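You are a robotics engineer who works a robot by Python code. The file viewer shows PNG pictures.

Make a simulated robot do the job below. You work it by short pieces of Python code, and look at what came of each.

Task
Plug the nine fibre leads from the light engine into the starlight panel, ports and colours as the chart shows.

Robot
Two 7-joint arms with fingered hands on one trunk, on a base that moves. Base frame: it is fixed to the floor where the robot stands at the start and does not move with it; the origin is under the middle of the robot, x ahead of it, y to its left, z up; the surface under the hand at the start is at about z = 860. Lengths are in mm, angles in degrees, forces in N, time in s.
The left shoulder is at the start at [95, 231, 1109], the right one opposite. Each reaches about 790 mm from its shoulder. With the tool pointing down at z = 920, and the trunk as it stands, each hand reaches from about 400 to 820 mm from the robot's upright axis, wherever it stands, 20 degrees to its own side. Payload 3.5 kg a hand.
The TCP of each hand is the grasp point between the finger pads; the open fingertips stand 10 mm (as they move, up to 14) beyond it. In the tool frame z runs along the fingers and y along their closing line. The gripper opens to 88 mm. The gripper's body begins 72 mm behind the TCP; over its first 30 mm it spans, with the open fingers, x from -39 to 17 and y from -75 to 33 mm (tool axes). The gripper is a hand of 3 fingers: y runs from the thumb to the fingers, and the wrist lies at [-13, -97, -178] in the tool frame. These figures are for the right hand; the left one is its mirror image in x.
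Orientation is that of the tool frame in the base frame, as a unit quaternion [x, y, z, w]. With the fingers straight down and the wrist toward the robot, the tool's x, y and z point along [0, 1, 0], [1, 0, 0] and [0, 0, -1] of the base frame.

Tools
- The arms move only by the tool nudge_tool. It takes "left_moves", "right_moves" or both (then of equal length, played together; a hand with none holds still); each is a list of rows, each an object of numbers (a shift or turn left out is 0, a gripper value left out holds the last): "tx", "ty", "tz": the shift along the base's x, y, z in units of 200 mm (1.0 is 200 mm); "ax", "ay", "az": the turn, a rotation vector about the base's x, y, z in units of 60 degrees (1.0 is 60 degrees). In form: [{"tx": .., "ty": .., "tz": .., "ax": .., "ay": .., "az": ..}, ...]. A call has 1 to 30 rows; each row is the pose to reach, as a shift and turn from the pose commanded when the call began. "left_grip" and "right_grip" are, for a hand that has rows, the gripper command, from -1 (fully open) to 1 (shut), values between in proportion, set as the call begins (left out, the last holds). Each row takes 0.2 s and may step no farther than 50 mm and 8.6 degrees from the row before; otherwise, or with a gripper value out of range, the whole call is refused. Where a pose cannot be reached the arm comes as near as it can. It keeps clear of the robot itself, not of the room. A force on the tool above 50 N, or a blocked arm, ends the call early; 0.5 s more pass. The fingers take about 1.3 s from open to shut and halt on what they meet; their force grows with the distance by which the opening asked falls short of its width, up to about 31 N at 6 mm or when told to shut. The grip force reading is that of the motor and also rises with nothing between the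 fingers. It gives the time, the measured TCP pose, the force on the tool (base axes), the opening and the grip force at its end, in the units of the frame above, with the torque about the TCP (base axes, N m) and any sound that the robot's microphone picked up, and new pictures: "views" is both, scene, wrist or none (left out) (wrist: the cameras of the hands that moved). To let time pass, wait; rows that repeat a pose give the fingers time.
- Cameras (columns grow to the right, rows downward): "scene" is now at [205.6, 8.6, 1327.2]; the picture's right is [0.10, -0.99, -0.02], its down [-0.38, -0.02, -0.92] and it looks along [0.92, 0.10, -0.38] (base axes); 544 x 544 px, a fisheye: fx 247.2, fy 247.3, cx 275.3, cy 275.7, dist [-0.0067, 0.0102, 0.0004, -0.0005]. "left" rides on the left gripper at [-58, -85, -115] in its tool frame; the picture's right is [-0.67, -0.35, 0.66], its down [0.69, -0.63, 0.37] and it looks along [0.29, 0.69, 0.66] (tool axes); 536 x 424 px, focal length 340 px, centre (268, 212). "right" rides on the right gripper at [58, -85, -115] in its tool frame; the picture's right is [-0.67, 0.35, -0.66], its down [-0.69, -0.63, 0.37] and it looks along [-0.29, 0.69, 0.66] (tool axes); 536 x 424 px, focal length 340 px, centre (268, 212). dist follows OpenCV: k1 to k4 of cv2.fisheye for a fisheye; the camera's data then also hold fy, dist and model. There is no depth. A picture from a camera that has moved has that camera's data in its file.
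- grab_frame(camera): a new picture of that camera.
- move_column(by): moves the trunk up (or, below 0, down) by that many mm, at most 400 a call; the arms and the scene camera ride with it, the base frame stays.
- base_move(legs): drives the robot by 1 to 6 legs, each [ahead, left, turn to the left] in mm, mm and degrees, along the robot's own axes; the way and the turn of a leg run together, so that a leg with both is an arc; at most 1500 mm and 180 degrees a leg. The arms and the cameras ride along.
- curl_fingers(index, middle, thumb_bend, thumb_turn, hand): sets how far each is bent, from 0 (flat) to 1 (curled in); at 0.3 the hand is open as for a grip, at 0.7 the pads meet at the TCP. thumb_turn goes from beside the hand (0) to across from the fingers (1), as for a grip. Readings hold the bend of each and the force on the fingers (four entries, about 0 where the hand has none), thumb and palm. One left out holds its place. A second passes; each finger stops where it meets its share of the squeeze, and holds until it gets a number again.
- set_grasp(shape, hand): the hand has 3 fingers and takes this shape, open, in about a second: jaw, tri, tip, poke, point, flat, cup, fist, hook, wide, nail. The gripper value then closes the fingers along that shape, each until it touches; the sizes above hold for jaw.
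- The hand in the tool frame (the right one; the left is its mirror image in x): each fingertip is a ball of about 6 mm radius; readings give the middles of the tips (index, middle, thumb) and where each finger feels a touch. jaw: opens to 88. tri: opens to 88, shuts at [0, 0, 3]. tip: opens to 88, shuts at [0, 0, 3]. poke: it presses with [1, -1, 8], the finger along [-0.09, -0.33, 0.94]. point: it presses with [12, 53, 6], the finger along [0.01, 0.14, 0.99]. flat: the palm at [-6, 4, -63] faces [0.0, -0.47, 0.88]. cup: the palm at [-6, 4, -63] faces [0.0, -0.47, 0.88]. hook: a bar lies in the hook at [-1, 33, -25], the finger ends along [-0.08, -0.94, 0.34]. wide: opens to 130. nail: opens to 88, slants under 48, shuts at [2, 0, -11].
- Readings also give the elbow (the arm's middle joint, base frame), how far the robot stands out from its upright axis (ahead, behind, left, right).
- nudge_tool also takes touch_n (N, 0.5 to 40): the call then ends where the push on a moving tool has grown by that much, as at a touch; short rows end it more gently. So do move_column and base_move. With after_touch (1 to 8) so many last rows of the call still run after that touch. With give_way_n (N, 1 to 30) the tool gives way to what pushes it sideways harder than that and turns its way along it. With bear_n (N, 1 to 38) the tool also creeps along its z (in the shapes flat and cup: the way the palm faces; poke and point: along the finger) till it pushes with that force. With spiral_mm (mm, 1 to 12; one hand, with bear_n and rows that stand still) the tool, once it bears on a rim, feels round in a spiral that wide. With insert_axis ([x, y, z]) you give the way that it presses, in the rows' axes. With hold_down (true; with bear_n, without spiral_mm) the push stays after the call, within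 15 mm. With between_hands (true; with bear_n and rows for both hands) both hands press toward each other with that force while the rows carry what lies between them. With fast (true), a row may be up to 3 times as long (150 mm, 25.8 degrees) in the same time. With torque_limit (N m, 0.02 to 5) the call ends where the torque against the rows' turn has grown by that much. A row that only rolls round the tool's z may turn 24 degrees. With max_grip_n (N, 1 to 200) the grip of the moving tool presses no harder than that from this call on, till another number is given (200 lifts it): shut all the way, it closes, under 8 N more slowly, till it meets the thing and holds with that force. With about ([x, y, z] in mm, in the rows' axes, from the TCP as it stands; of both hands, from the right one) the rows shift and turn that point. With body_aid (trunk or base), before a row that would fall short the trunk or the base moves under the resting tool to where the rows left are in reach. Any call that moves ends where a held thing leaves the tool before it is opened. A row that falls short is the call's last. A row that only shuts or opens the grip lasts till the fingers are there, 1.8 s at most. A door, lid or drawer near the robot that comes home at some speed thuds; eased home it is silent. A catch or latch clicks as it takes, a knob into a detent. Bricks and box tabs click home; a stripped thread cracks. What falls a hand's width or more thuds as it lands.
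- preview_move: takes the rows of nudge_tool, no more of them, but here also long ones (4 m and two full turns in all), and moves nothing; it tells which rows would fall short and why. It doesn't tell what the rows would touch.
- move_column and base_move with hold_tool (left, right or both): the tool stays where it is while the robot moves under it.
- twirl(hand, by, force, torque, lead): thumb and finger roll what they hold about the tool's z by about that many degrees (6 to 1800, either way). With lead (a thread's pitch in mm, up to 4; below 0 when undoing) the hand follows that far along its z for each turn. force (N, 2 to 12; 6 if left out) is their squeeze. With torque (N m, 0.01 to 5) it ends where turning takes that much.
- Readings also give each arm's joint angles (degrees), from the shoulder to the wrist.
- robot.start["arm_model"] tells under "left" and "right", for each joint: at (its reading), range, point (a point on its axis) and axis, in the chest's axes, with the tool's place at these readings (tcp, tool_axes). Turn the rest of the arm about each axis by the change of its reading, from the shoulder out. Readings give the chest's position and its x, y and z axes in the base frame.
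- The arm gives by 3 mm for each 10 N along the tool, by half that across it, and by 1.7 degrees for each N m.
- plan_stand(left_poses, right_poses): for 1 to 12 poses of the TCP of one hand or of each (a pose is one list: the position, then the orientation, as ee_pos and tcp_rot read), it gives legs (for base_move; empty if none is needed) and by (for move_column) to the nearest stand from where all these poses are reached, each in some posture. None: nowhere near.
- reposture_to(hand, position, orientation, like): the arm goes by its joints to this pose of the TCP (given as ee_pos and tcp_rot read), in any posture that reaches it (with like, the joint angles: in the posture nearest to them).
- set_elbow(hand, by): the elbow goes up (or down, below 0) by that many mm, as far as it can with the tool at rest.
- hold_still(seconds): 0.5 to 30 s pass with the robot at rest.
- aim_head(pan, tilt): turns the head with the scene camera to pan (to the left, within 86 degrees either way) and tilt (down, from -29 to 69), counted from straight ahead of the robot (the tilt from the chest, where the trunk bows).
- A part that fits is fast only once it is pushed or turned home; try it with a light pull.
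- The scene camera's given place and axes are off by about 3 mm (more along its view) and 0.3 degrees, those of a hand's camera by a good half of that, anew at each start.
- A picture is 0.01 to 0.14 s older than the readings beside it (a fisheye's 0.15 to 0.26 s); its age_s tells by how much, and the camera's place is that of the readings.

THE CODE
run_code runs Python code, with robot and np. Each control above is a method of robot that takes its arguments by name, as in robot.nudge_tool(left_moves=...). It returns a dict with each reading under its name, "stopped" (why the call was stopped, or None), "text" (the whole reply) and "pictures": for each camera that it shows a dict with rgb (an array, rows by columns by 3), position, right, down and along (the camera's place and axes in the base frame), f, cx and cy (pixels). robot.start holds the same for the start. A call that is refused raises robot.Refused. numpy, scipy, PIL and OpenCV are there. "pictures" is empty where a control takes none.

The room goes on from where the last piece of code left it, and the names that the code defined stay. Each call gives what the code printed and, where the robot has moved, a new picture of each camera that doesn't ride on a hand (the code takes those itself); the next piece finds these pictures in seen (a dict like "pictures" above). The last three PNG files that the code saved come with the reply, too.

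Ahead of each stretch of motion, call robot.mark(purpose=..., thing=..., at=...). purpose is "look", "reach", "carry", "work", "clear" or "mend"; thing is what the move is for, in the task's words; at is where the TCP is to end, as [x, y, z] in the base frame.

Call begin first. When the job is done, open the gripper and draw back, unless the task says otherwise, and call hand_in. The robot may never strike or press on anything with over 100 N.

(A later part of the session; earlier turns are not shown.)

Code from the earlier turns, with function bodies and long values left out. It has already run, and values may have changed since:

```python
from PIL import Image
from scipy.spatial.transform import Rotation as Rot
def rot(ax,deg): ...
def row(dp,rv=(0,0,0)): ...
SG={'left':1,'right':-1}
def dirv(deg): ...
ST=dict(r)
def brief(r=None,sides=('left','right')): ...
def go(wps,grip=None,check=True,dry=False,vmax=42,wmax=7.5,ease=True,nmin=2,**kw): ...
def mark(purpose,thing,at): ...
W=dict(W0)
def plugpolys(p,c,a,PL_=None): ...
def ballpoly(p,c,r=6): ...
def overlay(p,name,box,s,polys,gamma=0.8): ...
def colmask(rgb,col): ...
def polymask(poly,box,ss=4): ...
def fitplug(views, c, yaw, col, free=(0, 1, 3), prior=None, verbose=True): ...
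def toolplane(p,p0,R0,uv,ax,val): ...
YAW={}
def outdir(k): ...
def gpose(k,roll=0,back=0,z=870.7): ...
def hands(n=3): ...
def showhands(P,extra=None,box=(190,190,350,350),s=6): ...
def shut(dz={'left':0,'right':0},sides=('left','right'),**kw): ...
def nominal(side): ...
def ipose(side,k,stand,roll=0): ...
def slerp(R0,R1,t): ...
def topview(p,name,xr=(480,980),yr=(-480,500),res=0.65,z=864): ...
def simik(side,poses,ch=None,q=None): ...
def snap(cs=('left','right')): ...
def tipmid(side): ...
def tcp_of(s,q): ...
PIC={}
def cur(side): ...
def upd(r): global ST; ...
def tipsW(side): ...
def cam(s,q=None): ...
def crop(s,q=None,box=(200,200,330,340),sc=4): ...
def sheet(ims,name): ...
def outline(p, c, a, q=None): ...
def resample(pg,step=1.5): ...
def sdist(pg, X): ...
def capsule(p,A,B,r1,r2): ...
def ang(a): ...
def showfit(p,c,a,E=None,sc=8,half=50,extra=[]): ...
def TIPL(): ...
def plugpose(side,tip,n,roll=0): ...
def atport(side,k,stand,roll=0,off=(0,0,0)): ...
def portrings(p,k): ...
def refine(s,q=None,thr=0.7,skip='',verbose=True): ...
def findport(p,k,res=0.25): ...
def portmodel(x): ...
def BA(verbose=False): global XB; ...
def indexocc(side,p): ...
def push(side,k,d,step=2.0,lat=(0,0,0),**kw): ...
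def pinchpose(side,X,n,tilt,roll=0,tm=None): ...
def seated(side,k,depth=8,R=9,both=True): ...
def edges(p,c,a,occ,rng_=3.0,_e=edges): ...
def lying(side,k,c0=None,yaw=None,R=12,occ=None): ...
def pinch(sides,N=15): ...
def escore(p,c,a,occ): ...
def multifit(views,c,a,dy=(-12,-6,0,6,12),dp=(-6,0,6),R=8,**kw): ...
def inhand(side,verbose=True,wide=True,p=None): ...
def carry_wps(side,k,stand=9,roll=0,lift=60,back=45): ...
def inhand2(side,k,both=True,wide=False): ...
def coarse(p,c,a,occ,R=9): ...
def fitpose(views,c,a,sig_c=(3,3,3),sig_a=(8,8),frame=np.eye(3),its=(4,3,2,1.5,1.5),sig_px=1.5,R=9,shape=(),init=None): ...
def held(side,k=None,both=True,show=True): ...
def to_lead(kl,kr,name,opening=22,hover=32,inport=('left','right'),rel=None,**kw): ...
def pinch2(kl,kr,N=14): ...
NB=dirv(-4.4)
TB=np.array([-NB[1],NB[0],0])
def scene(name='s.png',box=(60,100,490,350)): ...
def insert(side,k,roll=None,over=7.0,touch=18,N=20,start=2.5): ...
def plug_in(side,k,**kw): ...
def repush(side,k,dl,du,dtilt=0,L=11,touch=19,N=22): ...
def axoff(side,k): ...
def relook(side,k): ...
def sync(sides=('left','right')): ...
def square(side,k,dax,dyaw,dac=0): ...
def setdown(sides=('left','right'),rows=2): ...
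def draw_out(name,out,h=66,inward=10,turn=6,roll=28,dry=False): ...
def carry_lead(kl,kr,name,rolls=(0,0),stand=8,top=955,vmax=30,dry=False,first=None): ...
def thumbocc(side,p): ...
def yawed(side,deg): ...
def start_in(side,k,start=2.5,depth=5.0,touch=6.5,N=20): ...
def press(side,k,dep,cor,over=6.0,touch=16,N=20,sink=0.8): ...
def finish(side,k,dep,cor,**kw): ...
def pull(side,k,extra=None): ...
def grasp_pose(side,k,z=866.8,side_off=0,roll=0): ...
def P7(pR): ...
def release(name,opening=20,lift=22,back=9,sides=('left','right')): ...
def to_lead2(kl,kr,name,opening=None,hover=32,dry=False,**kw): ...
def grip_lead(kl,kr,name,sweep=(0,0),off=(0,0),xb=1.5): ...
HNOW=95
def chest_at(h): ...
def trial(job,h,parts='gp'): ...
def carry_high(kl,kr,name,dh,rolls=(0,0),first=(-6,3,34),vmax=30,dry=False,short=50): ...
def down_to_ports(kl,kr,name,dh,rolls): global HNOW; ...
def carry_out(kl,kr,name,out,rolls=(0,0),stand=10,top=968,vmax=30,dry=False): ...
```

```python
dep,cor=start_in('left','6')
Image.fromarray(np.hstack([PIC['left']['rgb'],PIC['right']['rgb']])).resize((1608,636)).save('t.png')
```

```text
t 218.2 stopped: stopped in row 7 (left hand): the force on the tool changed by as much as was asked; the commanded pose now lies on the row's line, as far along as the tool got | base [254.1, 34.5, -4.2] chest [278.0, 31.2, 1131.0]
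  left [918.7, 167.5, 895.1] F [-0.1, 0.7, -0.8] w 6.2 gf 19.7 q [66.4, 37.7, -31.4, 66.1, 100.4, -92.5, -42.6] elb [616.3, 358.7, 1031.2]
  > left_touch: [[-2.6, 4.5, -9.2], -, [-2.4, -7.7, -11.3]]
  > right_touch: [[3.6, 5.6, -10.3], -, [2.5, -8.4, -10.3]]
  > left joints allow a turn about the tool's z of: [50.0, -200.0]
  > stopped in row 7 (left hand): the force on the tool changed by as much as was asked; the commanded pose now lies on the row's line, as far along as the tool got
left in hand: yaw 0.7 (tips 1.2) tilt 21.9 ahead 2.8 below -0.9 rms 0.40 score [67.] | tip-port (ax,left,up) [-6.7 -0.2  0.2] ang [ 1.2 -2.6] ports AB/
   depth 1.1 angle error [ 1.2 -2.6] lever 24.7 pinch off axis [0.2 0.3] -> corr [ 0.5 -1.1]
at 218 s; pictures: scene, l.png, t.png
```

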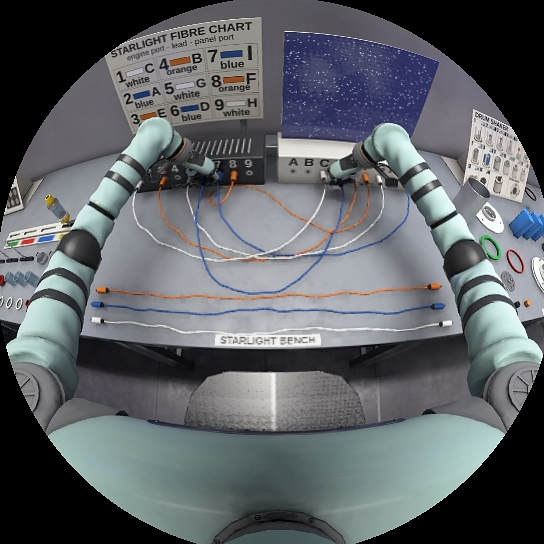

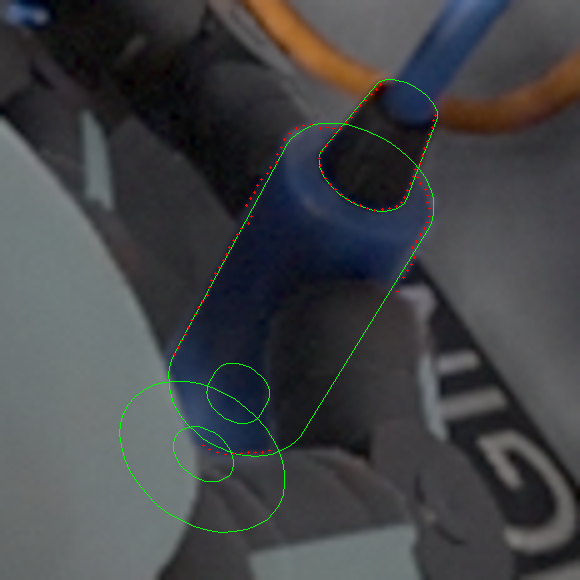

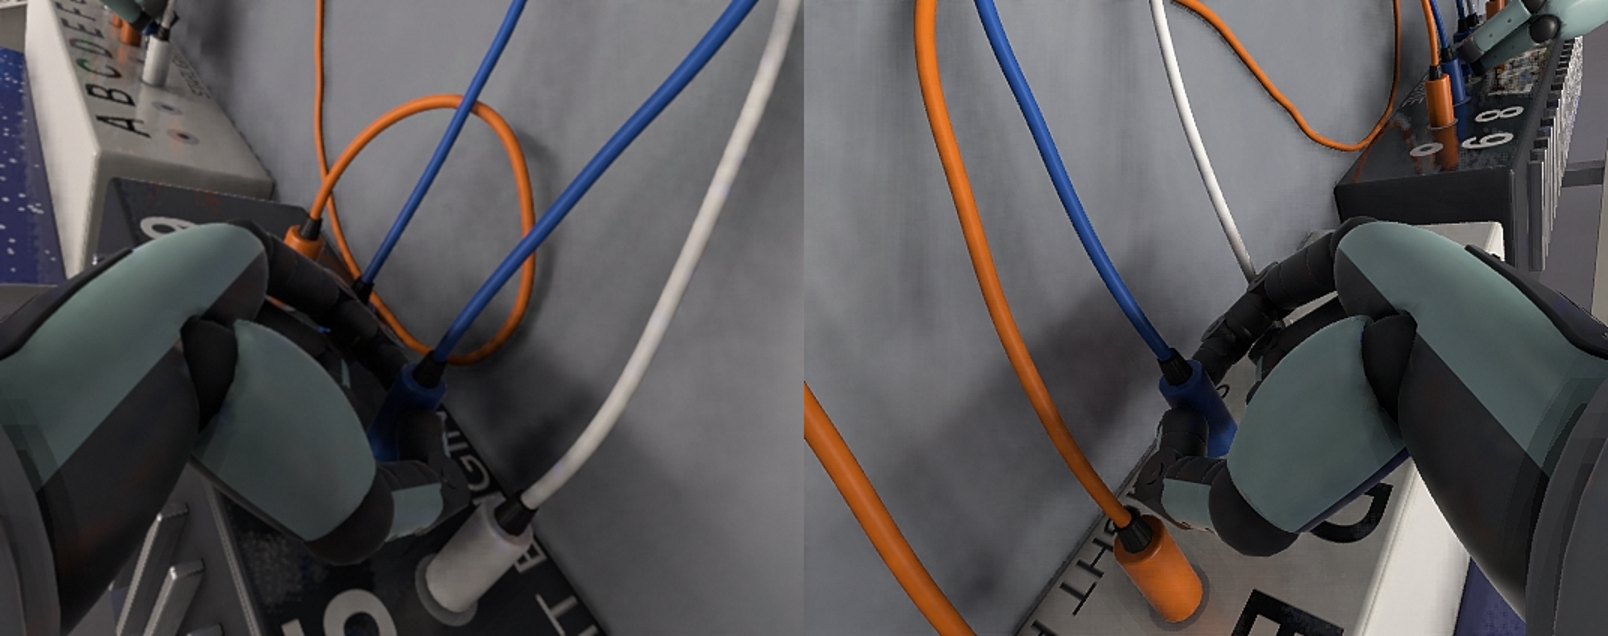

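```python
ok=finish('left','6',dep,cor); print(ok)
```

```text
t 221.0 stopped: stopped in row 10 (left hand): the force on the tool changed by as much as was asked; the commanded pose now lies on the row's line, as far along as the tool got | base [254.2, 34.5, -4.2] chest [275.4, 31.7, 1130.9]
  left [925.6, 166.7, 895.1] F [-9.0, 4.5, 2.2] w 6.1 gf 20.0 q [68.0, 36.1, -31.0, 61.4, 100.4, -92.1, -45.9] elb [620.9, 347.3, 1034.7]
  > left_touch: [[-1.1, 5.6, -9.1], -, [-3.1, -8.9, -11.4]]
  > right_touch: [[2.9, 5.7, -9.7], -, [2.4, -7.5, -10.8]]
  > left joints allow a turn about the tool's z of: [40.0, -200.0]
  > heard: snap
  > stopped in row 10 (left hand): the force on the tool changed by as much as was asked; the commanded pose now lies on the row's line, as far along as the tool got
pull left 6 6.4 N moved -3.2 
6 front face - port (ax,left,up) [-0.9 -0.3 -0.1] ang [ 0.7 -1.3] rms 0.38 n 107
   pinch off axis [-19.6   0.3   0.5]
True
at 222 s; pictures: scene, l.png
```

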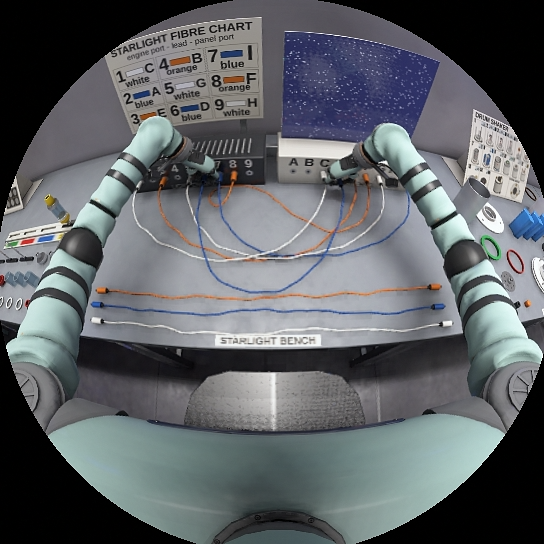

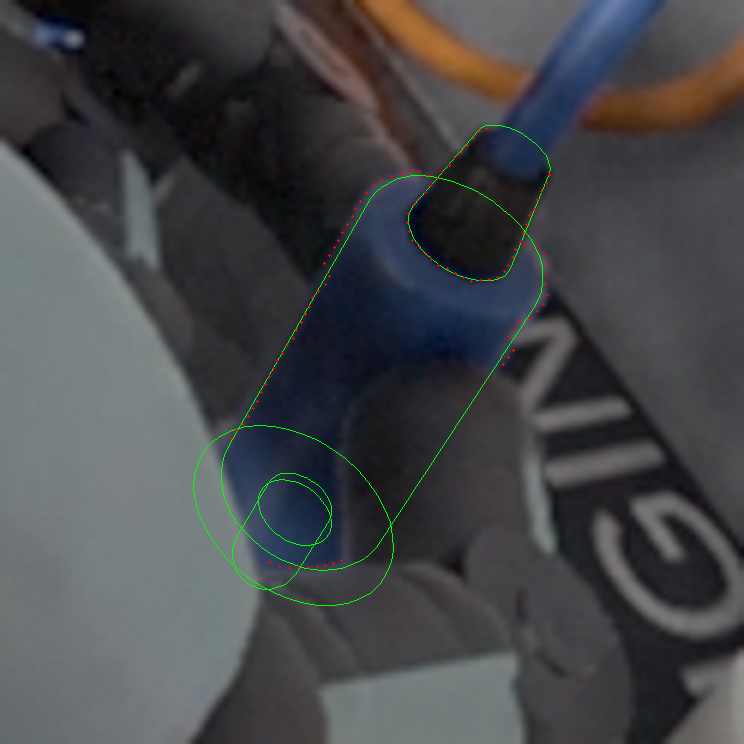

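```python
held('right','D',both=False,show=False)
dep,cor=start_in('right','D')
```

```text
right in hand: yaw 0.9 (tips -1.0) tilt 20.1 ahead 4.3 below -0.6 rms 0.33 score [78.] | tip-port (ax,left,up) [-8.8 -0.9 -1.5] ang [2.2 3.1] ports 9/
t 223.5 stopped: None | base [254.1, 34.5, -4.2] chest [278.2, 30.9, 1132.5]
  right [898.1, -185.6, 896.5] F [-5.2, 0.0, 1.5] w 7.2 gf 20.7 q [66.6, 34.4, -28.6, 64.6, 97.0, -93.1, -43.5] elb [569.6, -329.0, 1023.6]
  > left_touch: [[-1.6, 5.2, -9.0], -, [-1.0, -8.0, -11.0]]
  > right_touch: [[0.7, 5.1, -8.9], -, [1.3, -8.0, -9.9]]
  > right joints allow a turn about the tool's z of: [200.0, -40.0]
right in hand: yaw -0.6 (tips -0.9) tilt 21.6 ahead 4.6 below -0.5 rms 0.33 score [76.] | tip-port (ax,left,up) [-5.4 -0.   0.2] ang [-1.8 -1.1] ports 9/
   depth 2.4 angle error [-1.8 -1.1] lever 25.1 pinch off axis [0.5 0.1] -> corr [-0.8 -0.5]
at 224 s; pictures: scene, r.png
```

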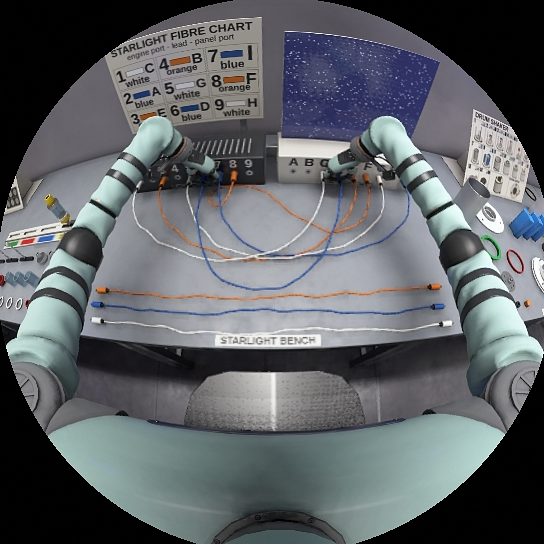

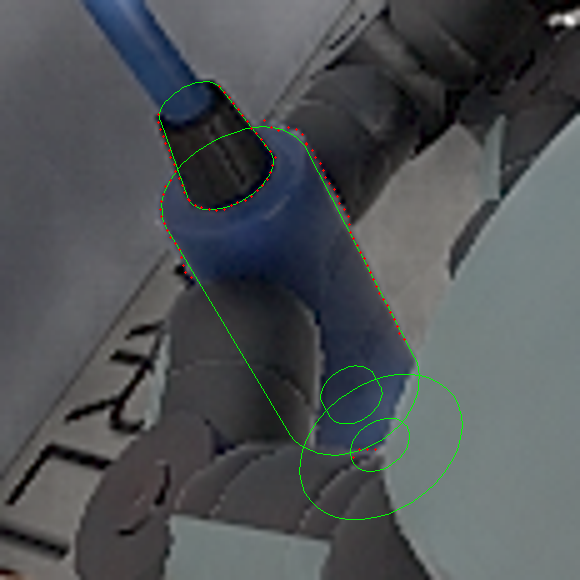

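```python
ok=finish('right','D',dep,cor); print(ok)
q=robot.grab_frame(camera='scene')['pictures']['scene']; topview(q,'t.png',xr=(460,780),yr=(-460,480),res=0.62)
```

```text
t 225.1 stopped: None | base [254.1, 34.5, -4.2] chest [277.0, 31.0, 1131.9]
  right [906.7, -187.2, 896.3] F [-14.0, -0.7, 1.0] w 7.1 gf 20.0 q [68.2, 33.1, -28.4, 60.1, 96.8, -92.6, -46.3] elb [578.4, -319.9, 1031.7]
  > left_touch: [[-2.3, 5.5, -10.1], -, [-1.4, -8.3, -11.5]]
  > right_touch: [[1.9, 5.1, -8.8], -, [3.7, -8.5, -11.2]]
  > right joints allow a turn about the tool's z of: [200.0, -30.0]
  > heard: snap
pull right D 5.7 N moved -3.6 
D front face - port (ax,left,up) [ 0.7 -0.2 -0.1] ang [1.2 0.2] rms 0.31 n 99
   pinch off axis [-19.2  -1.    0.4]
True
at 226 s; pictures: scene, r.png, t.png
```

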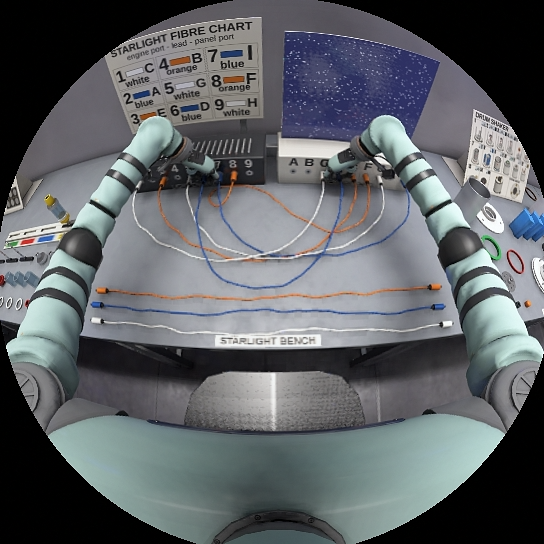

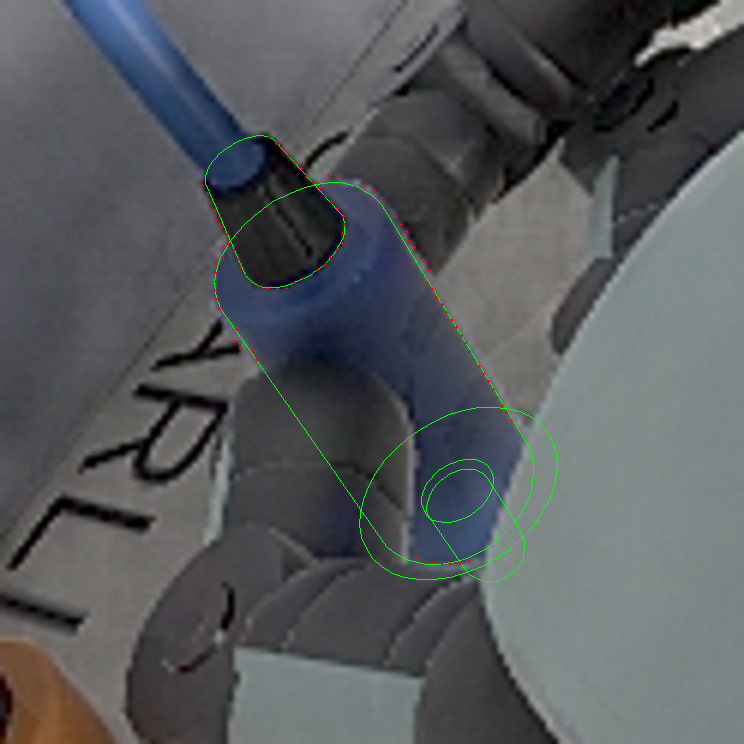

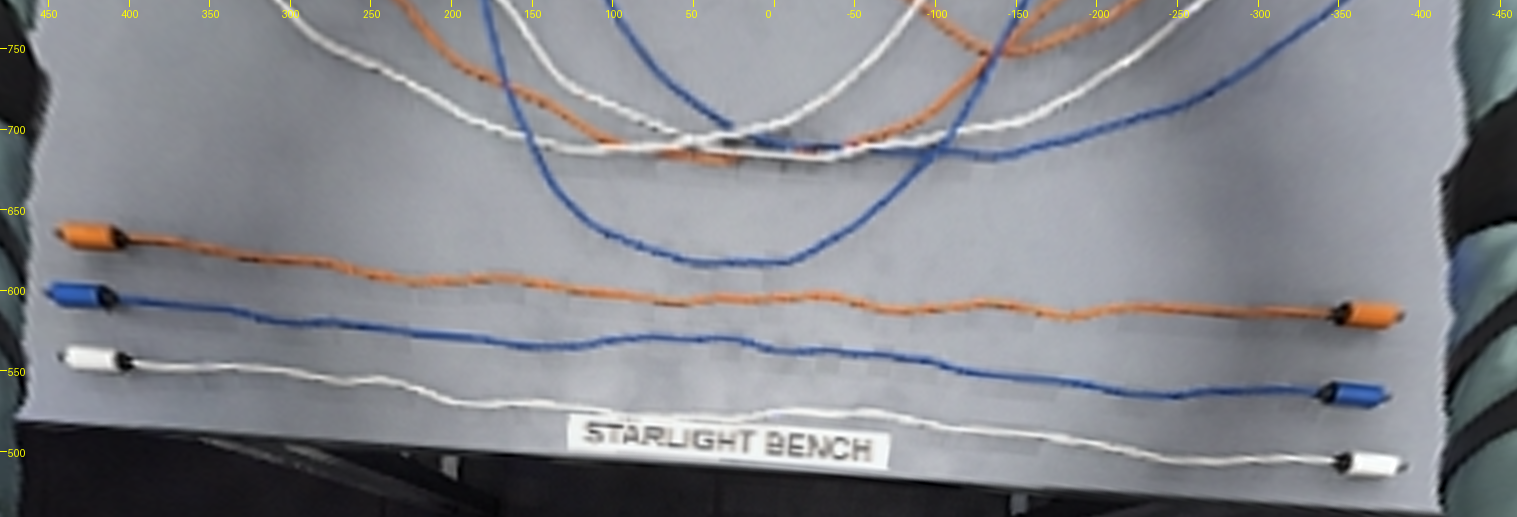

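```python
release('blue fibre lead (6-D)',opening=15.8,lift=22,back=6)
print(ST['left_finger forces'],ST['right_finger forces'])
mark('reach','orange fibre lead (4-B)',cur('left')[0]+[0,0,50])
upd(robot.move_column(by=50)); HNOW+=50; brief()
to_lead2('l6','r6','orange fibre lead (4-B)',dry=True,hover=28)
q=scene(box=(60,130,490,380))
```

```text
t 229.3 stopped: None | base [254.1, 34.5, -4.2] chest [276.9, 31.2, 1131.4]
  left [914.6, 164.2, 916.5] F [0.1, 0.2, 0.8] w 17.7 gf 0.1 q [67.9, 38.7, -31.6, 68.2, 102.2, -94.8, -39.3] elb [618.9, 363.5, 1040.5]
  right [896.3, -184.2, 916.8] F [0.9, -0.4, -0.2] w 16.6 gf 0.1 q [68.0, 35.4, -28.8, 66.5, 98.6, -95.5, -40.2] elb [573.4, -333.8, 1030.6]
  > left joints allow a turn about the tool's z of: [50.0, -200.0]
  > right joints allow a turn about the tool's z of: [200.0, -40.0]
[0.0, 0.0, 0.0, 0.1, 0.0, 0.0] [0.0, 0.1, 0.1, 0.1, 0.0, 0.0]
t 230.6 stopped: None | base [254.1, 34.5, -4.2] chest [261.5, 31.7, 1182.0]
  left [915.9, 161.2, 965.0] F [-0.1, -0.8, -0.1] w 16.4 gf 0.1 q [67.8, 34.9, -31.7, 60.0, 101.4, -94.1, -44.1] elb [612.8, 343.6, 1099.6]
  right [896.5, -184.1, 964.4] F [0.1, 0.1, 0.0] w 16.5 gf 0.1 q [68.1, 32.2, -29.7, 58.3, 98.1, -93.7, -45.2] elb [564.6, -317.2, 1096.5]
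   left [751. 311. 935.] [ 28.  67. -24. 122.  68. -85.  30.] err 0 elbow [ 452.  520. 1073.] wrist [ 648.  314. 1110.]
   left [632. 419. 886.] [-10.  74.  -9. 137.  45. -90.  70.] err 0 elbow [ 324.  558. 1090.] wrist [ 531.  362. 1052.]
   left [632. 419. 858.] [ -9.  70. -13. 134.  39. -87.  69.] err 0 elbow [ 320.  552. 1071.] wrist [ 531.  362. 1024.]
   right [ 715. -293.  935.] [ 31.  61. -25. 122.  67. -91.  32.] err 0 elbow [ 397. -462. 1052.] wrist [ 612. -280. 1109.]
   right [ 583. -372.  886.] [  -1.   67.  -15.  138.   47. -101.   73.] err 0 elbow [ 270. -484. 1051.] wrist [ 492. -301. 1052.]
   right [ 583. -372.  858.] [ -2.  64. -19. 135.  40. -97.  71.] err 0 elbow [ 265. -478. 1038.] wrist [ 492. -301. 1024.]
14 rows; PREVIEW: every row is in reach
left fingertips at the last pose, as now bent (base frame): [[644.0, 412.0, 897.0], [627.0, 409.0, 928.0], [615.0, 414.0, 897.0]]
right fingertips at the last pose, as now bent (base frame): [[597.0, -366.0, 896.0], [580.0, -361.0, 927.0], [569.0, -364.0, 897.0]]
at 231 s; pictures: scene, s.png
```

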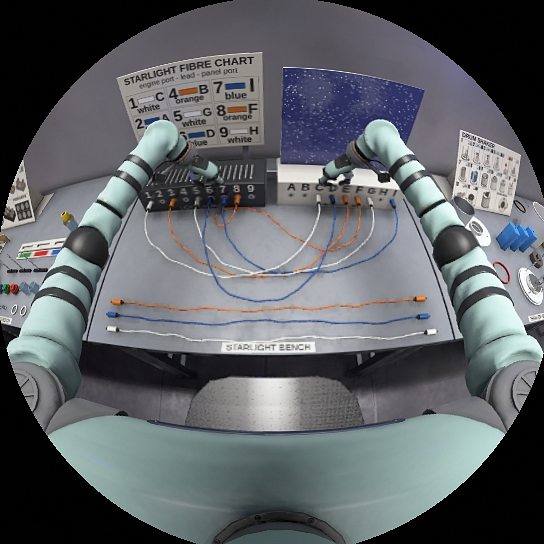

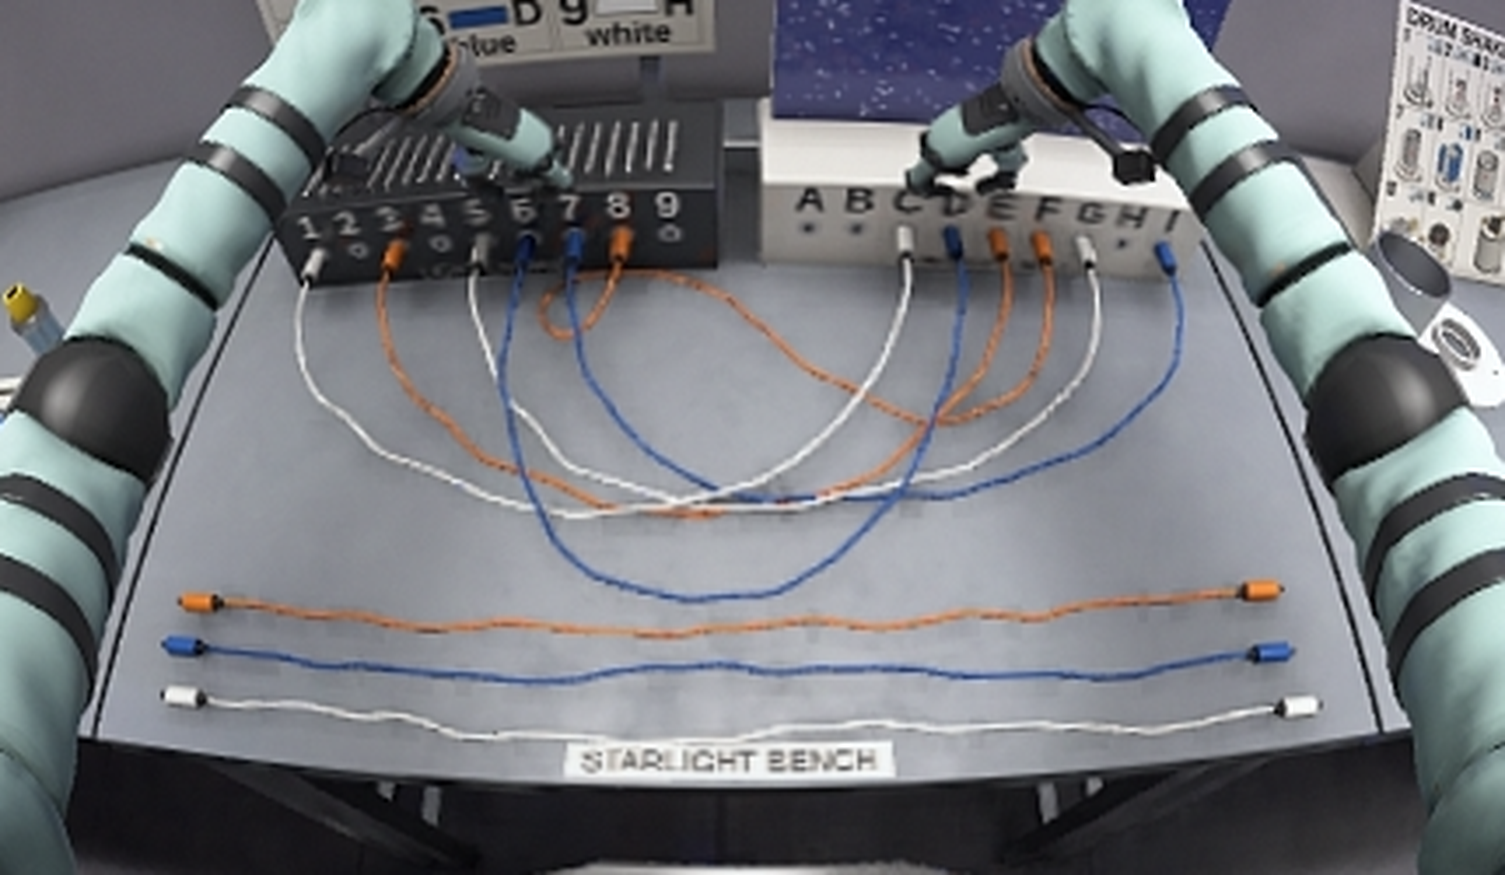

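```python
to_lead2('l6','r6','orange fibre lead (4-B)',opening=20.5,hover=29)
im=lying('left','l7',R=14); im=lying('right','r7',R=14)
def gap(side,k,k2):
    a=dirv(YAW[k]); y=np.cross([0,0,-1.],a)*SG[side]; d=W[k2]-(W[k]-5*a); print(k,'->',k2,'thumbward %.1f along %.1f'%(-d@y,d@a))
gap('left','l6','l7'); gap('right','r6','r7')
```

```text
t 234.0 stopped: None | base [254.1, 34.5, -4.2] chest [256.9, 32.9, 1182.3]
  left [630.6, 418.2, 889.0] F [-0.3, 0.2, -0.9] w 19.7 gf 0.0 q [-11.2, 69.5, -4.9, 137.6, 46.0, -92.1, 66.5] elb [314.7, 552.0, 1070.3]
  right [583.8, -370.9, 888.0] F [-0.5, -0.5, 0.2] w 20.5 gf 0.2 q [-2.4, 62.4, -11.3, 138.6, 47.5, -103.5, 68.8] elb [260.1, -472.2, 1034.5]
  > left joints allow a turn about the tool's z of: [300.0, -140.0]
  > right joints allow a turn about the tool's z of: [120.0, -300.0]
l6 [631.5 413.6 866.6] [87.2  0.1] rms 0.27 n 149
r6 [ 583.5 -368.   866.6] [-94.3   0.1] rms 0.41 n 131
l7 [595.9 420.9 866.6] [85.6  0.2] rms 0.38 n 172
r7 [ 534.  -359.3  866.6] [-95.2   0.4] rms 0.53 n 179
l6 -> l7 thumbward 35.9 along 10.5
r6 -> r7 thumbward 50.0 along -0.0
at 234 s; pictures: scene, l.png
```

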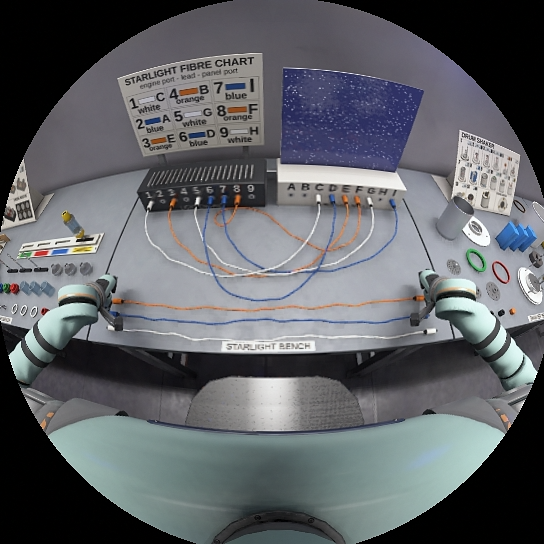

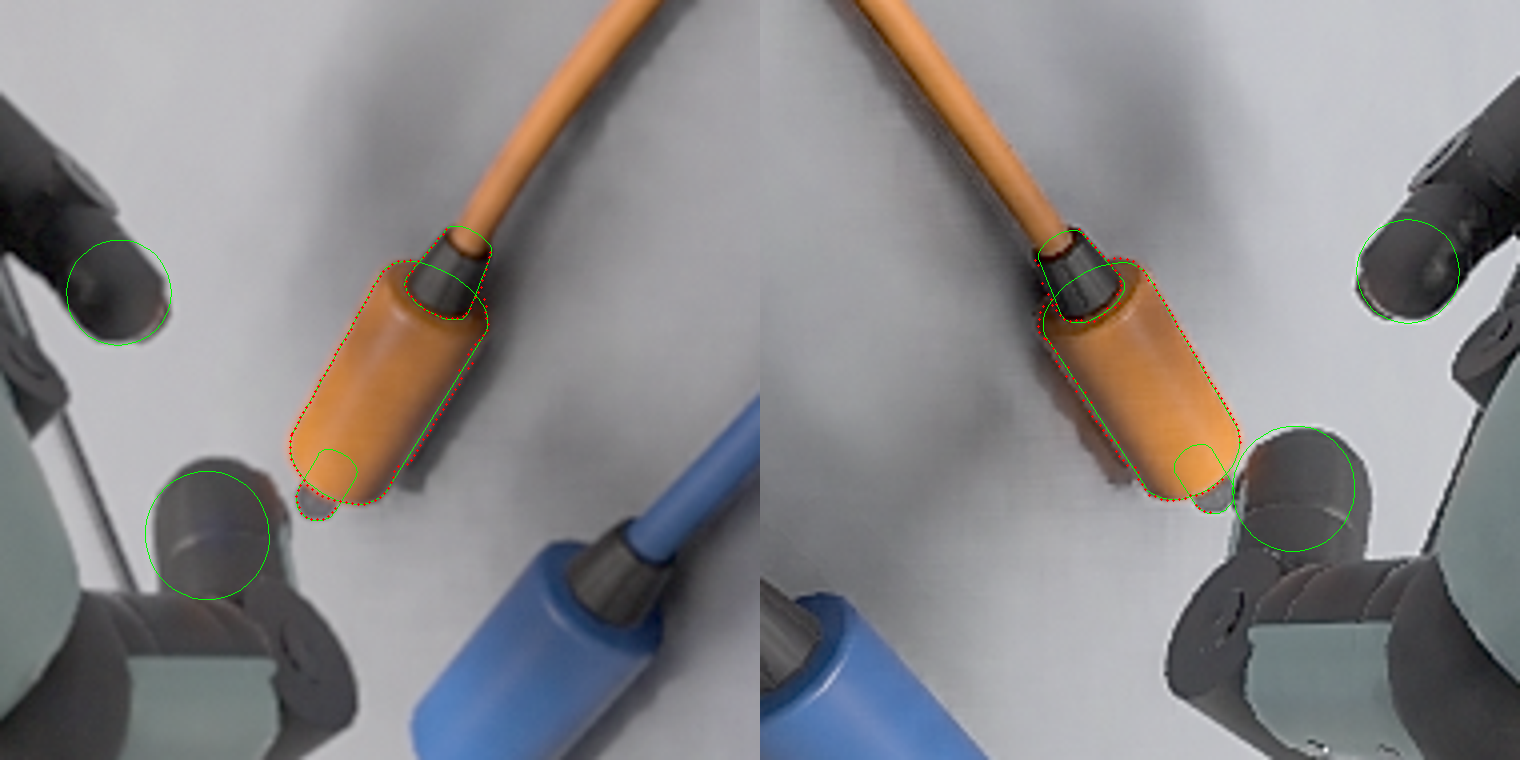

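```python
grip_lead('l6','r6','orange fibre lead (4-B)',sweep=(11,0),xb=1.0)
```

```text
t 235.4 stopped: None | base [254.1, 34.5, -4.2] chest [256.4, 32.8, 1182.4]
  left [647.5, 413.6, 857.9] F [0.8, 0.2, 2.2] w 20.3 gf 0.0 q [-7.4, 66.2, -11.5, 131.8, 39.4, -86.4, 62.3] elb [321.5, 541.5, 1053.0]
  right [584.2, -371.5, 857.7] F [0.7, 0.6, 0.8] w 20.3 gf 0.0 q [-3.3, 60.0, -15.5, 135.1, 39.9, -98.5, 67.1] elb [254.4, -466.6, 1023.0]
  > left_touch: [[-5.0, 13.2, -4.0], -, [-6.6, -12.3, -6.2]]
  > right_touch: [[4.7, 12.6, -3.5], -, -]
  > left joints allow a turn about the tool's z of: [300.0, -140.0]
  > right joints allow a turn about the tool's z of: [120.0, -310.0]
left [662.7 406.3 866.  629.6 410.5 868.4]
right [ 600.1 -366.6  866.4  567.  -362.1  867. ]
l6 [643.4 411.5 866.6] [82.2  0.1] ahead 2.8 across -3.1 dyaw -1.7 score 0.77
r6 [ 583.5 -369.1  866.6] [-94.3   0.2] ahead 4.7 across 0.3 dyaw 0.1 score 0.80
at 235 s; pictures: scene, l.png
```

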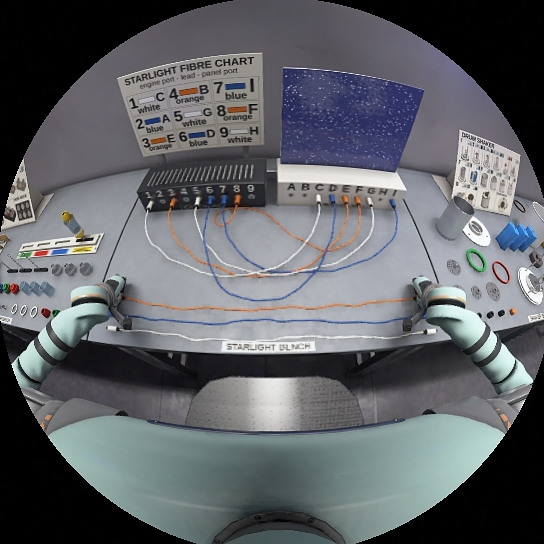

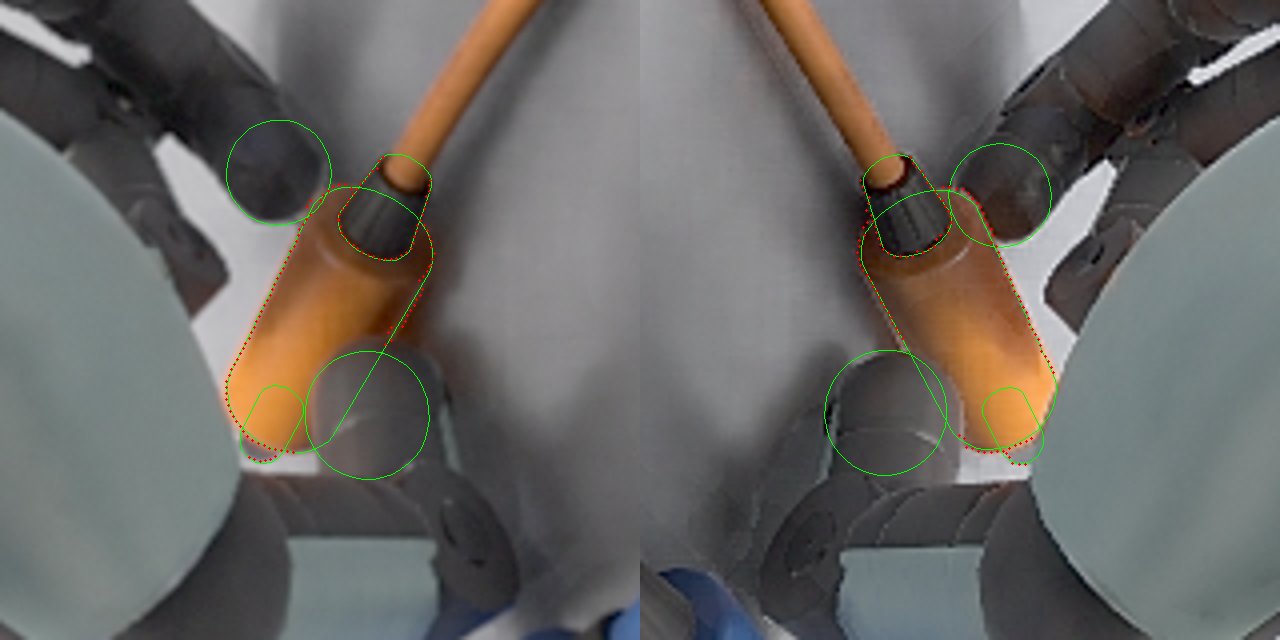

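```python
pinch2('l6','r6',N=14)
carry_lead('4','B','orange fibre lead (4-B)',rolls=(-11,-12),stand=10,top=965,first=(2,3,32),dry=True)
for s,k,r_ in (('left','4',-11),('right','B',-12)):
    p1,R1=atport(s,k,-16,r_); piv=R1@tipmid(s); Rt=rot(TB,7); p1=p1+piv-Rt@piv; R1=Rt@R1; p0,R0=cur(s)
    print(robot.preview_move(**{s+'_moves':[row(p1-p0,Rot.from_matrix(R1@R0.T).as_rotvec())]})['text'][:200]); simik(s,[(p1,R1)])
```

```text
t 237.6 stopped: None | base [254.1, 34.5, -4.2] chest [256.4, 32.9, 1182.4]
  left [647.1, 413.8, 857.8] F [0.3, 1.1, 2.2] w 10.2 gf 6.8 q [-7.5, 66.3, -11.4, 131.8, 39.5, -86.3, 62.3] elb [318.8, 541.4, 1053.5]
  right [584.3, -371.3, 857.6] F [1.3, 0.8, 2.7] w 9.3 gf 13.7 q [-3.3, 60.0, -15.5, 135.1, 39.9, -98.4, 67.1] elb [254.4, -466.6, 1023.0]
  > left_mean force: [0.35, -0.22, 1.4]
  > left_touch: [[-3.2, 6.0, -8.7], -, [-2.3, -8.2, -11.6]]
  > right_mean force: [0.63, -0.13, 3.14]
  > right_touch: [[2.8, 6.2, -9.0], -, [2.0, -8.5, -11.8]]
  > left joints allow a turn about the tool's z of: [300.0, -140.0]
  > right joints allow a turn about the tool's z of: [120.0, -310.0]
left [655.5 406.4 866.5 633.4 409.7 868.3] [[-3.2, 9.5, -11.0], [7.5, -2.0, -49.0], [-1.5, -12.8, -12.3]]
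left in hand: yaw 1.4 (tips 2.5) tilt 24.9 ahead 2.1 below 0.1 rms 0.34 score [75.]
right [ 593.9 -364.   866.5  572.5 -362.8  867.8] [[2.9, 9.7, -11.5], [-6.4, -1.5, -48.9], [2.0, -11.7, -12.5]]
right in hand: yaw -0.3 (tips 1.0) tilt 23.9 ahead 4.2 below -0.0 rms 0.33 score [75.]
   left [649. 412. 890.] [ -7.  72.  -8. 134.  46. -85.  59.] err 0 elbow [ 327.  555. 1079.] wrist [ 542.  366. 1056.]
   left [753. 326. 965.] [ 28.  77. -23. 119.  83. -68.  -2.] err 0 elbow [ 435.  543. 1124.] wrist [ 654.  357. 1139.]
   left [886. 257. 914.] [ 54.  49. -35.  73. 102. -78. -55.] err 0 elbow [ 557.  429. 1074.] wrist [ 822.  322. 1095.]
   left [916. 249. 896.] [ 58.  42. -33.  58. 101. -79. -65.] err 0 elbow [ 578.  391. 1071.] wrist [ 856.  316. 1077.]
   right [ 586. -368.  889.] [ -2.  65. -12. 138.  47. -98.  63.] err 0 elbow [ 261. -479. 1043.] wrist [ 490. -305. 1056.]
   right [ 711. -219.  965.] [ 40.  58. -30. 124.  77. -93.  20.] err 0 elbow [ 433. -445. 1062.] wrist [ 611. -234. 1141.]
   right [ 862. -110.  913.] [ 62.  30. -40.  71.  86. -80. -37.] err 0 elbow [ 548. -308. 1060.] wrist [ 794. -164. 1097.]
   right [ 893. -107.  895.] [ 66.  24. -39.  55.  88. -77. -50.] err 0 elbow [ 564. -273. 1069.] wrist [ 828. -162. 1079.]
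21 rows; PREVIEW: every row is in reach
left fingertips at the last pose, as now bent (base frame): [[908.0, 238.0, 902.0], [901.0, 242.0, 942.0], [909.0, 260.0, 907.0]]
right fingertips at the last pose, as now bent (base frame): [[885.0, -96.0, 902.0], [879.0, -98.0, 942.0], [885.0, -116.0, 907.0]]
every row is in reach
left fingertips at the last pose, as now bent (base frame): [[933.0, 236.0, 902.0], [931.0, 240.0, 943.0], [936.0, 257.0, 907.0]]
   left [941. 247. 895.] [ 72.  32. -37.  27. 108. -86. -76.] err 0 elbow [ 617.  322. 1115.] wrist [ 903.  312. 1083.]
every row is in reach
right fingertips at the last pose, as now bent (base frame): [[911.0, -98.0, 902.0], [909.0, -100.0, 942.0], [911.0, -118.0, 907.0]]
   right [ 917. -108.  894.] [ 83.  11. -39.  11. 100. -77. -72.] err 1 elbow [ 593. -185. 1138.] wrist [ 874. -166. 1084.]
at 238 s; pictures: scene, l.png, r.png
```

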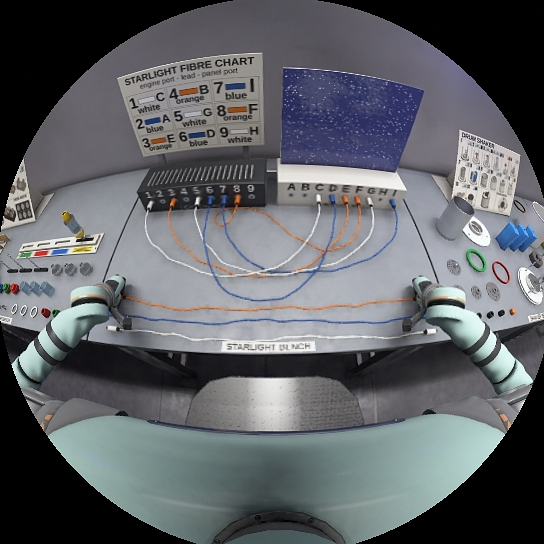

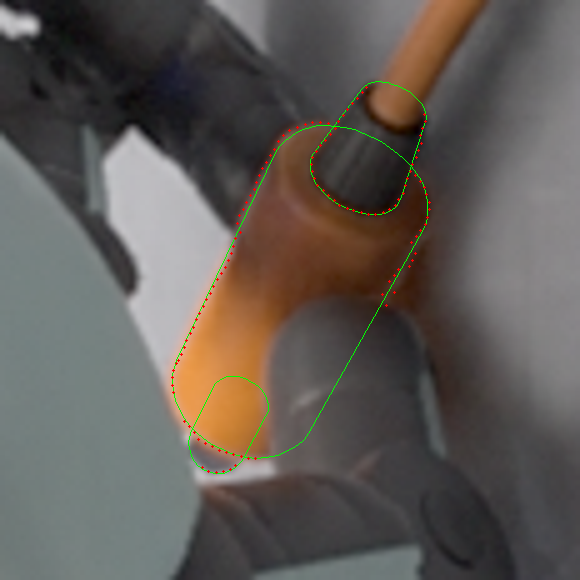

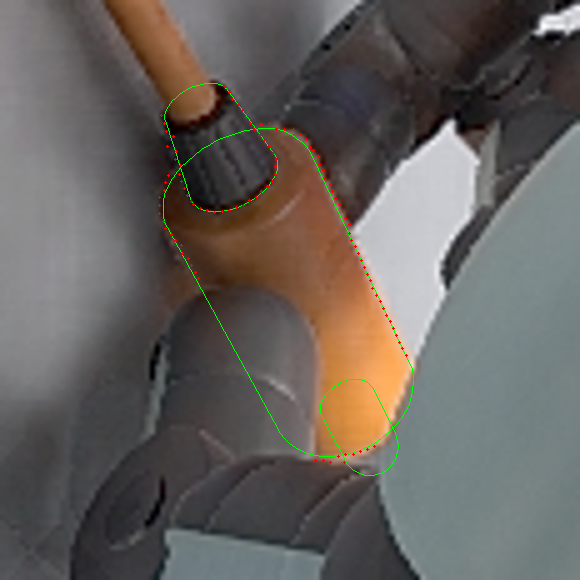

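```python
carry_lead('4','B','orange fibre lead (4-B)',rolls=(-11,-12),stand=10,top=965,first=(2,3,32))
held('left','4',both=False); held('right','B',both=False); q=scene(box=(60,130,490,380))
for s,k,r_ in (('left','4',-11),('right','B',-12)): simik(s,[atport(s,k,-14,r_)])
```

```text
t 243.0 stopped: None | base [254.1, 34.5, -4.2] chest [259.7, 32.4, 1182.8]
  left [916.7, 250.4, 894.7] F [-0.4, -0.4, 0.0] w 7.9 gf 6.3 q [57.3, 43.6, -34.7, 61.0, 102.8, -78.3, -64.3] elb [578.5, 399.9, 1075.9]
  right [891.5, -106.3, 895.7] F [0.5, 0.5, 0.9] w 8.6 gf 6.0 q [64.7, 24.6, -37.8, 58.7, 86.8, -78.4, -47.9] elb [561.1, -279.1, 1062.5]
  > left_touch: [[-1.7, 4.8, -10.2], -, [-2.1, -8.6, -11.0]]
  > right_touch: [[1.6, 5.0, -9.6], -, [2.0, -7.5, -11.2]]
  > left joints allow a turn about the tool's z of: [50.0, -220.0]
  > right joints allow a turn about the tool's z of: [140.0, -30.0]
left in hand: yaw -0.1 (tips -0.2) tilt 19.2 ahead 3.3 below -1.1 rms 0.33 score [81.] | tip-port (ax,left,up) [-8.8  1.7  2.3] ang [0.4 5.9] ports AB/
right in hand: yaw 1.2 (tips 2.9) tilt 21.3 ahead 4.2 below 0.0 rms 0.34 score [84.] | tip-port (ax,left,up) [-10.5   0.6   0.8] ang [2.1 2.3] ports /
   left [938. 247. 895.] [ 68.  34. -32.  36. 105. -87. -72.] err 0 elbow [ 611.  341. 1098.] wrist [ 897.  313. 1083.]
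   right [ 916. -108.  896.] [ 72.  19. -37.  40.  89. -77. -55.] err 0 elbow [ 581. -242. 1090.] wrist [ 857. -162. 1082.]
at 243 s; pictures: scene, l.png, r.png, s.png
```

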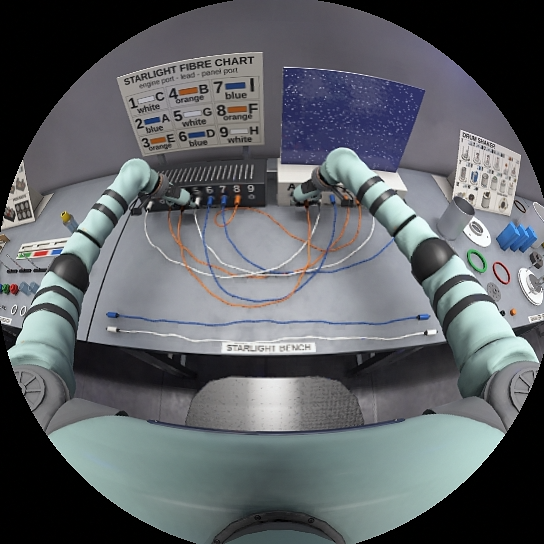

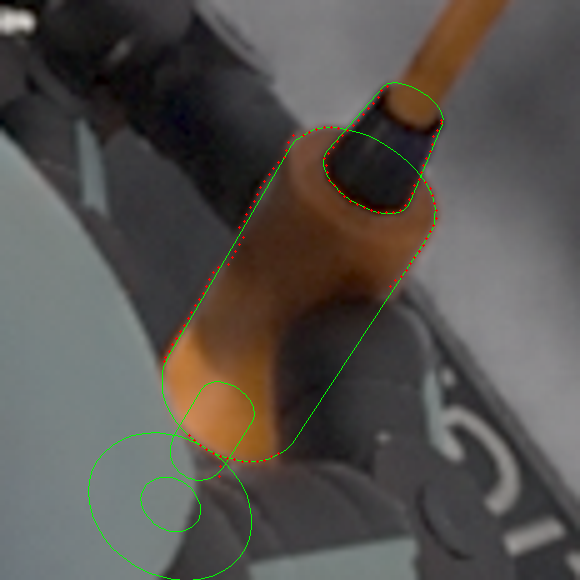

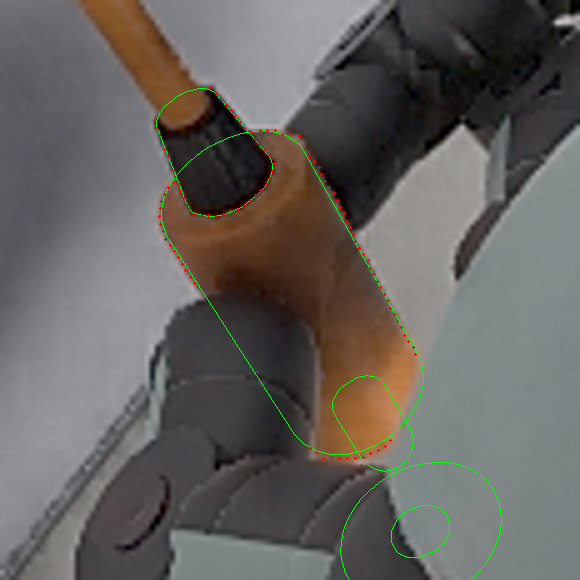

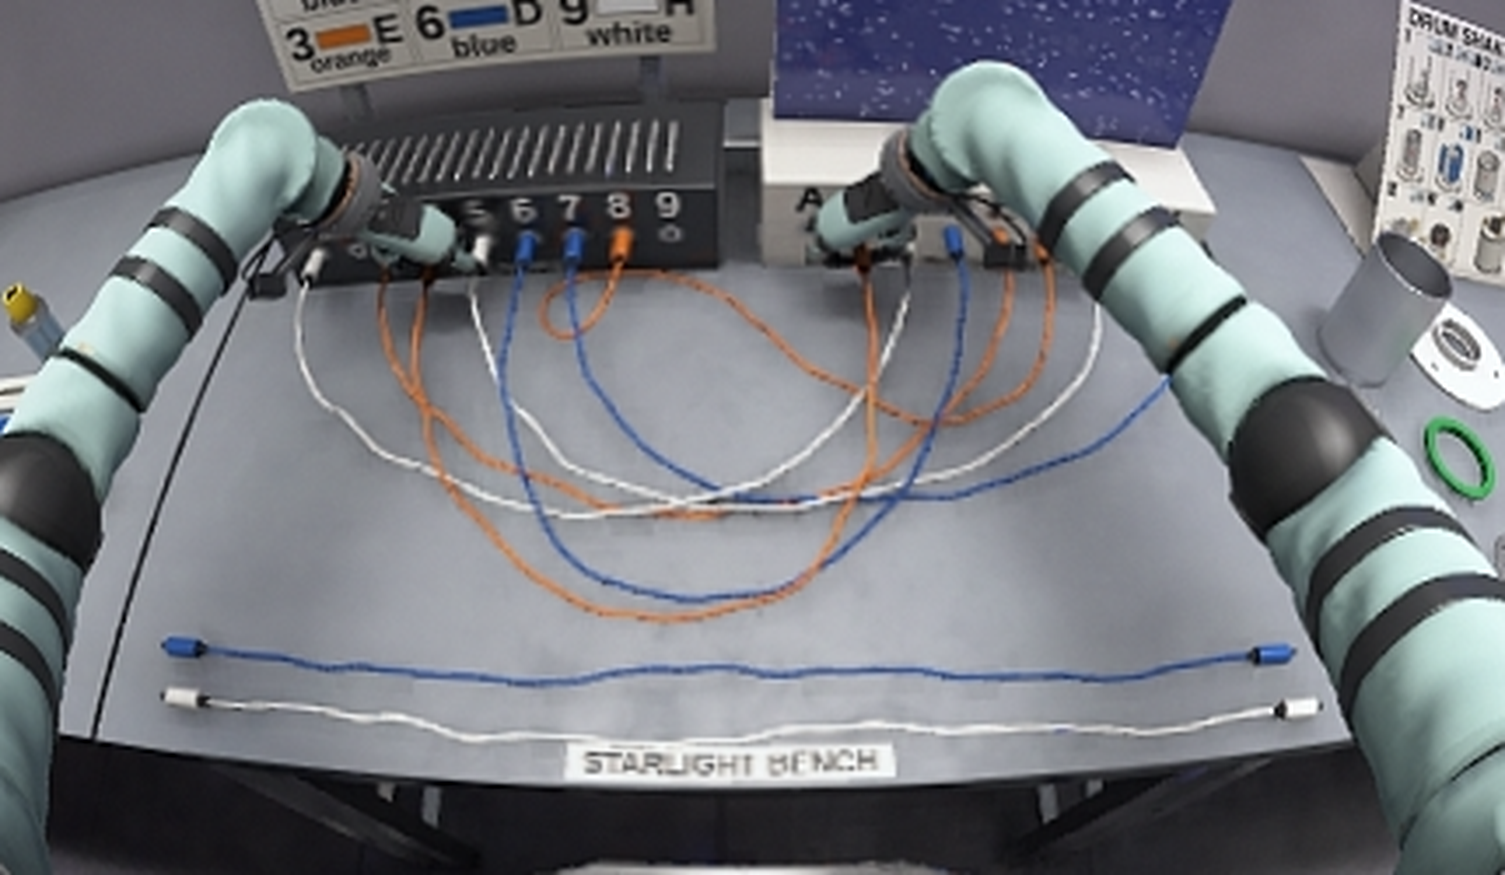

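```python
dep,cor=start_in('left','4')
Image.fromarray(np.hstack([PIC['left']['rgb'],PIC['right']['rgb']])).resize((1608,636)).save('t.png')
```

```text
t 245.1 stopped: stopped in row 6 (left hand): the force on the tool changed by as much as was asked; the commanded pose now lies on the row's line, as far along as the tool got | base [254.1, 34.5, -4.2] chest [259.8, 33.1, 1182.4]
  left [926.5, 245.3, 895.1] F [-2.7, 2.6, -0.1] w 7.6 gf 20.1 q [64.3, 38.5, -35.6, 46.4, 107.3, -85.4, -66.7] elb [602.8, 365.8, 1093.2]
  > left_touch: [[-2.1, 5.3, -10.1], -, [-3.1, -7.7, -10.3]]
  > right_touch: [[2.6, 5.4, -10.3], -, [2.4, -7.9, -11.1]]
  > left joints allow a turn about the tool's z of: [20.0, -210.0]
  > stopped in row 6 (left hand): the force on the tool changed by as much as was asked; the commanded pose now lies on the row's line, as far along as the tool got
left in hand: yaw -5.7 (tips -5.5) tilt 19.8 ahead 3.3 below 0.2 rms 0.39 score [73.] | tip-port (ax,left,up) [-6.   0.2  0.4] ang [5.6 0.5] ports 9AB/
   depth 1.8 angle error [5.6 0.5] lever 24.3 pinch off axis [-1.7  0.4] -> corr [2.4 0.2]
at 245 s; pictures: scene, l.png, t.png
```

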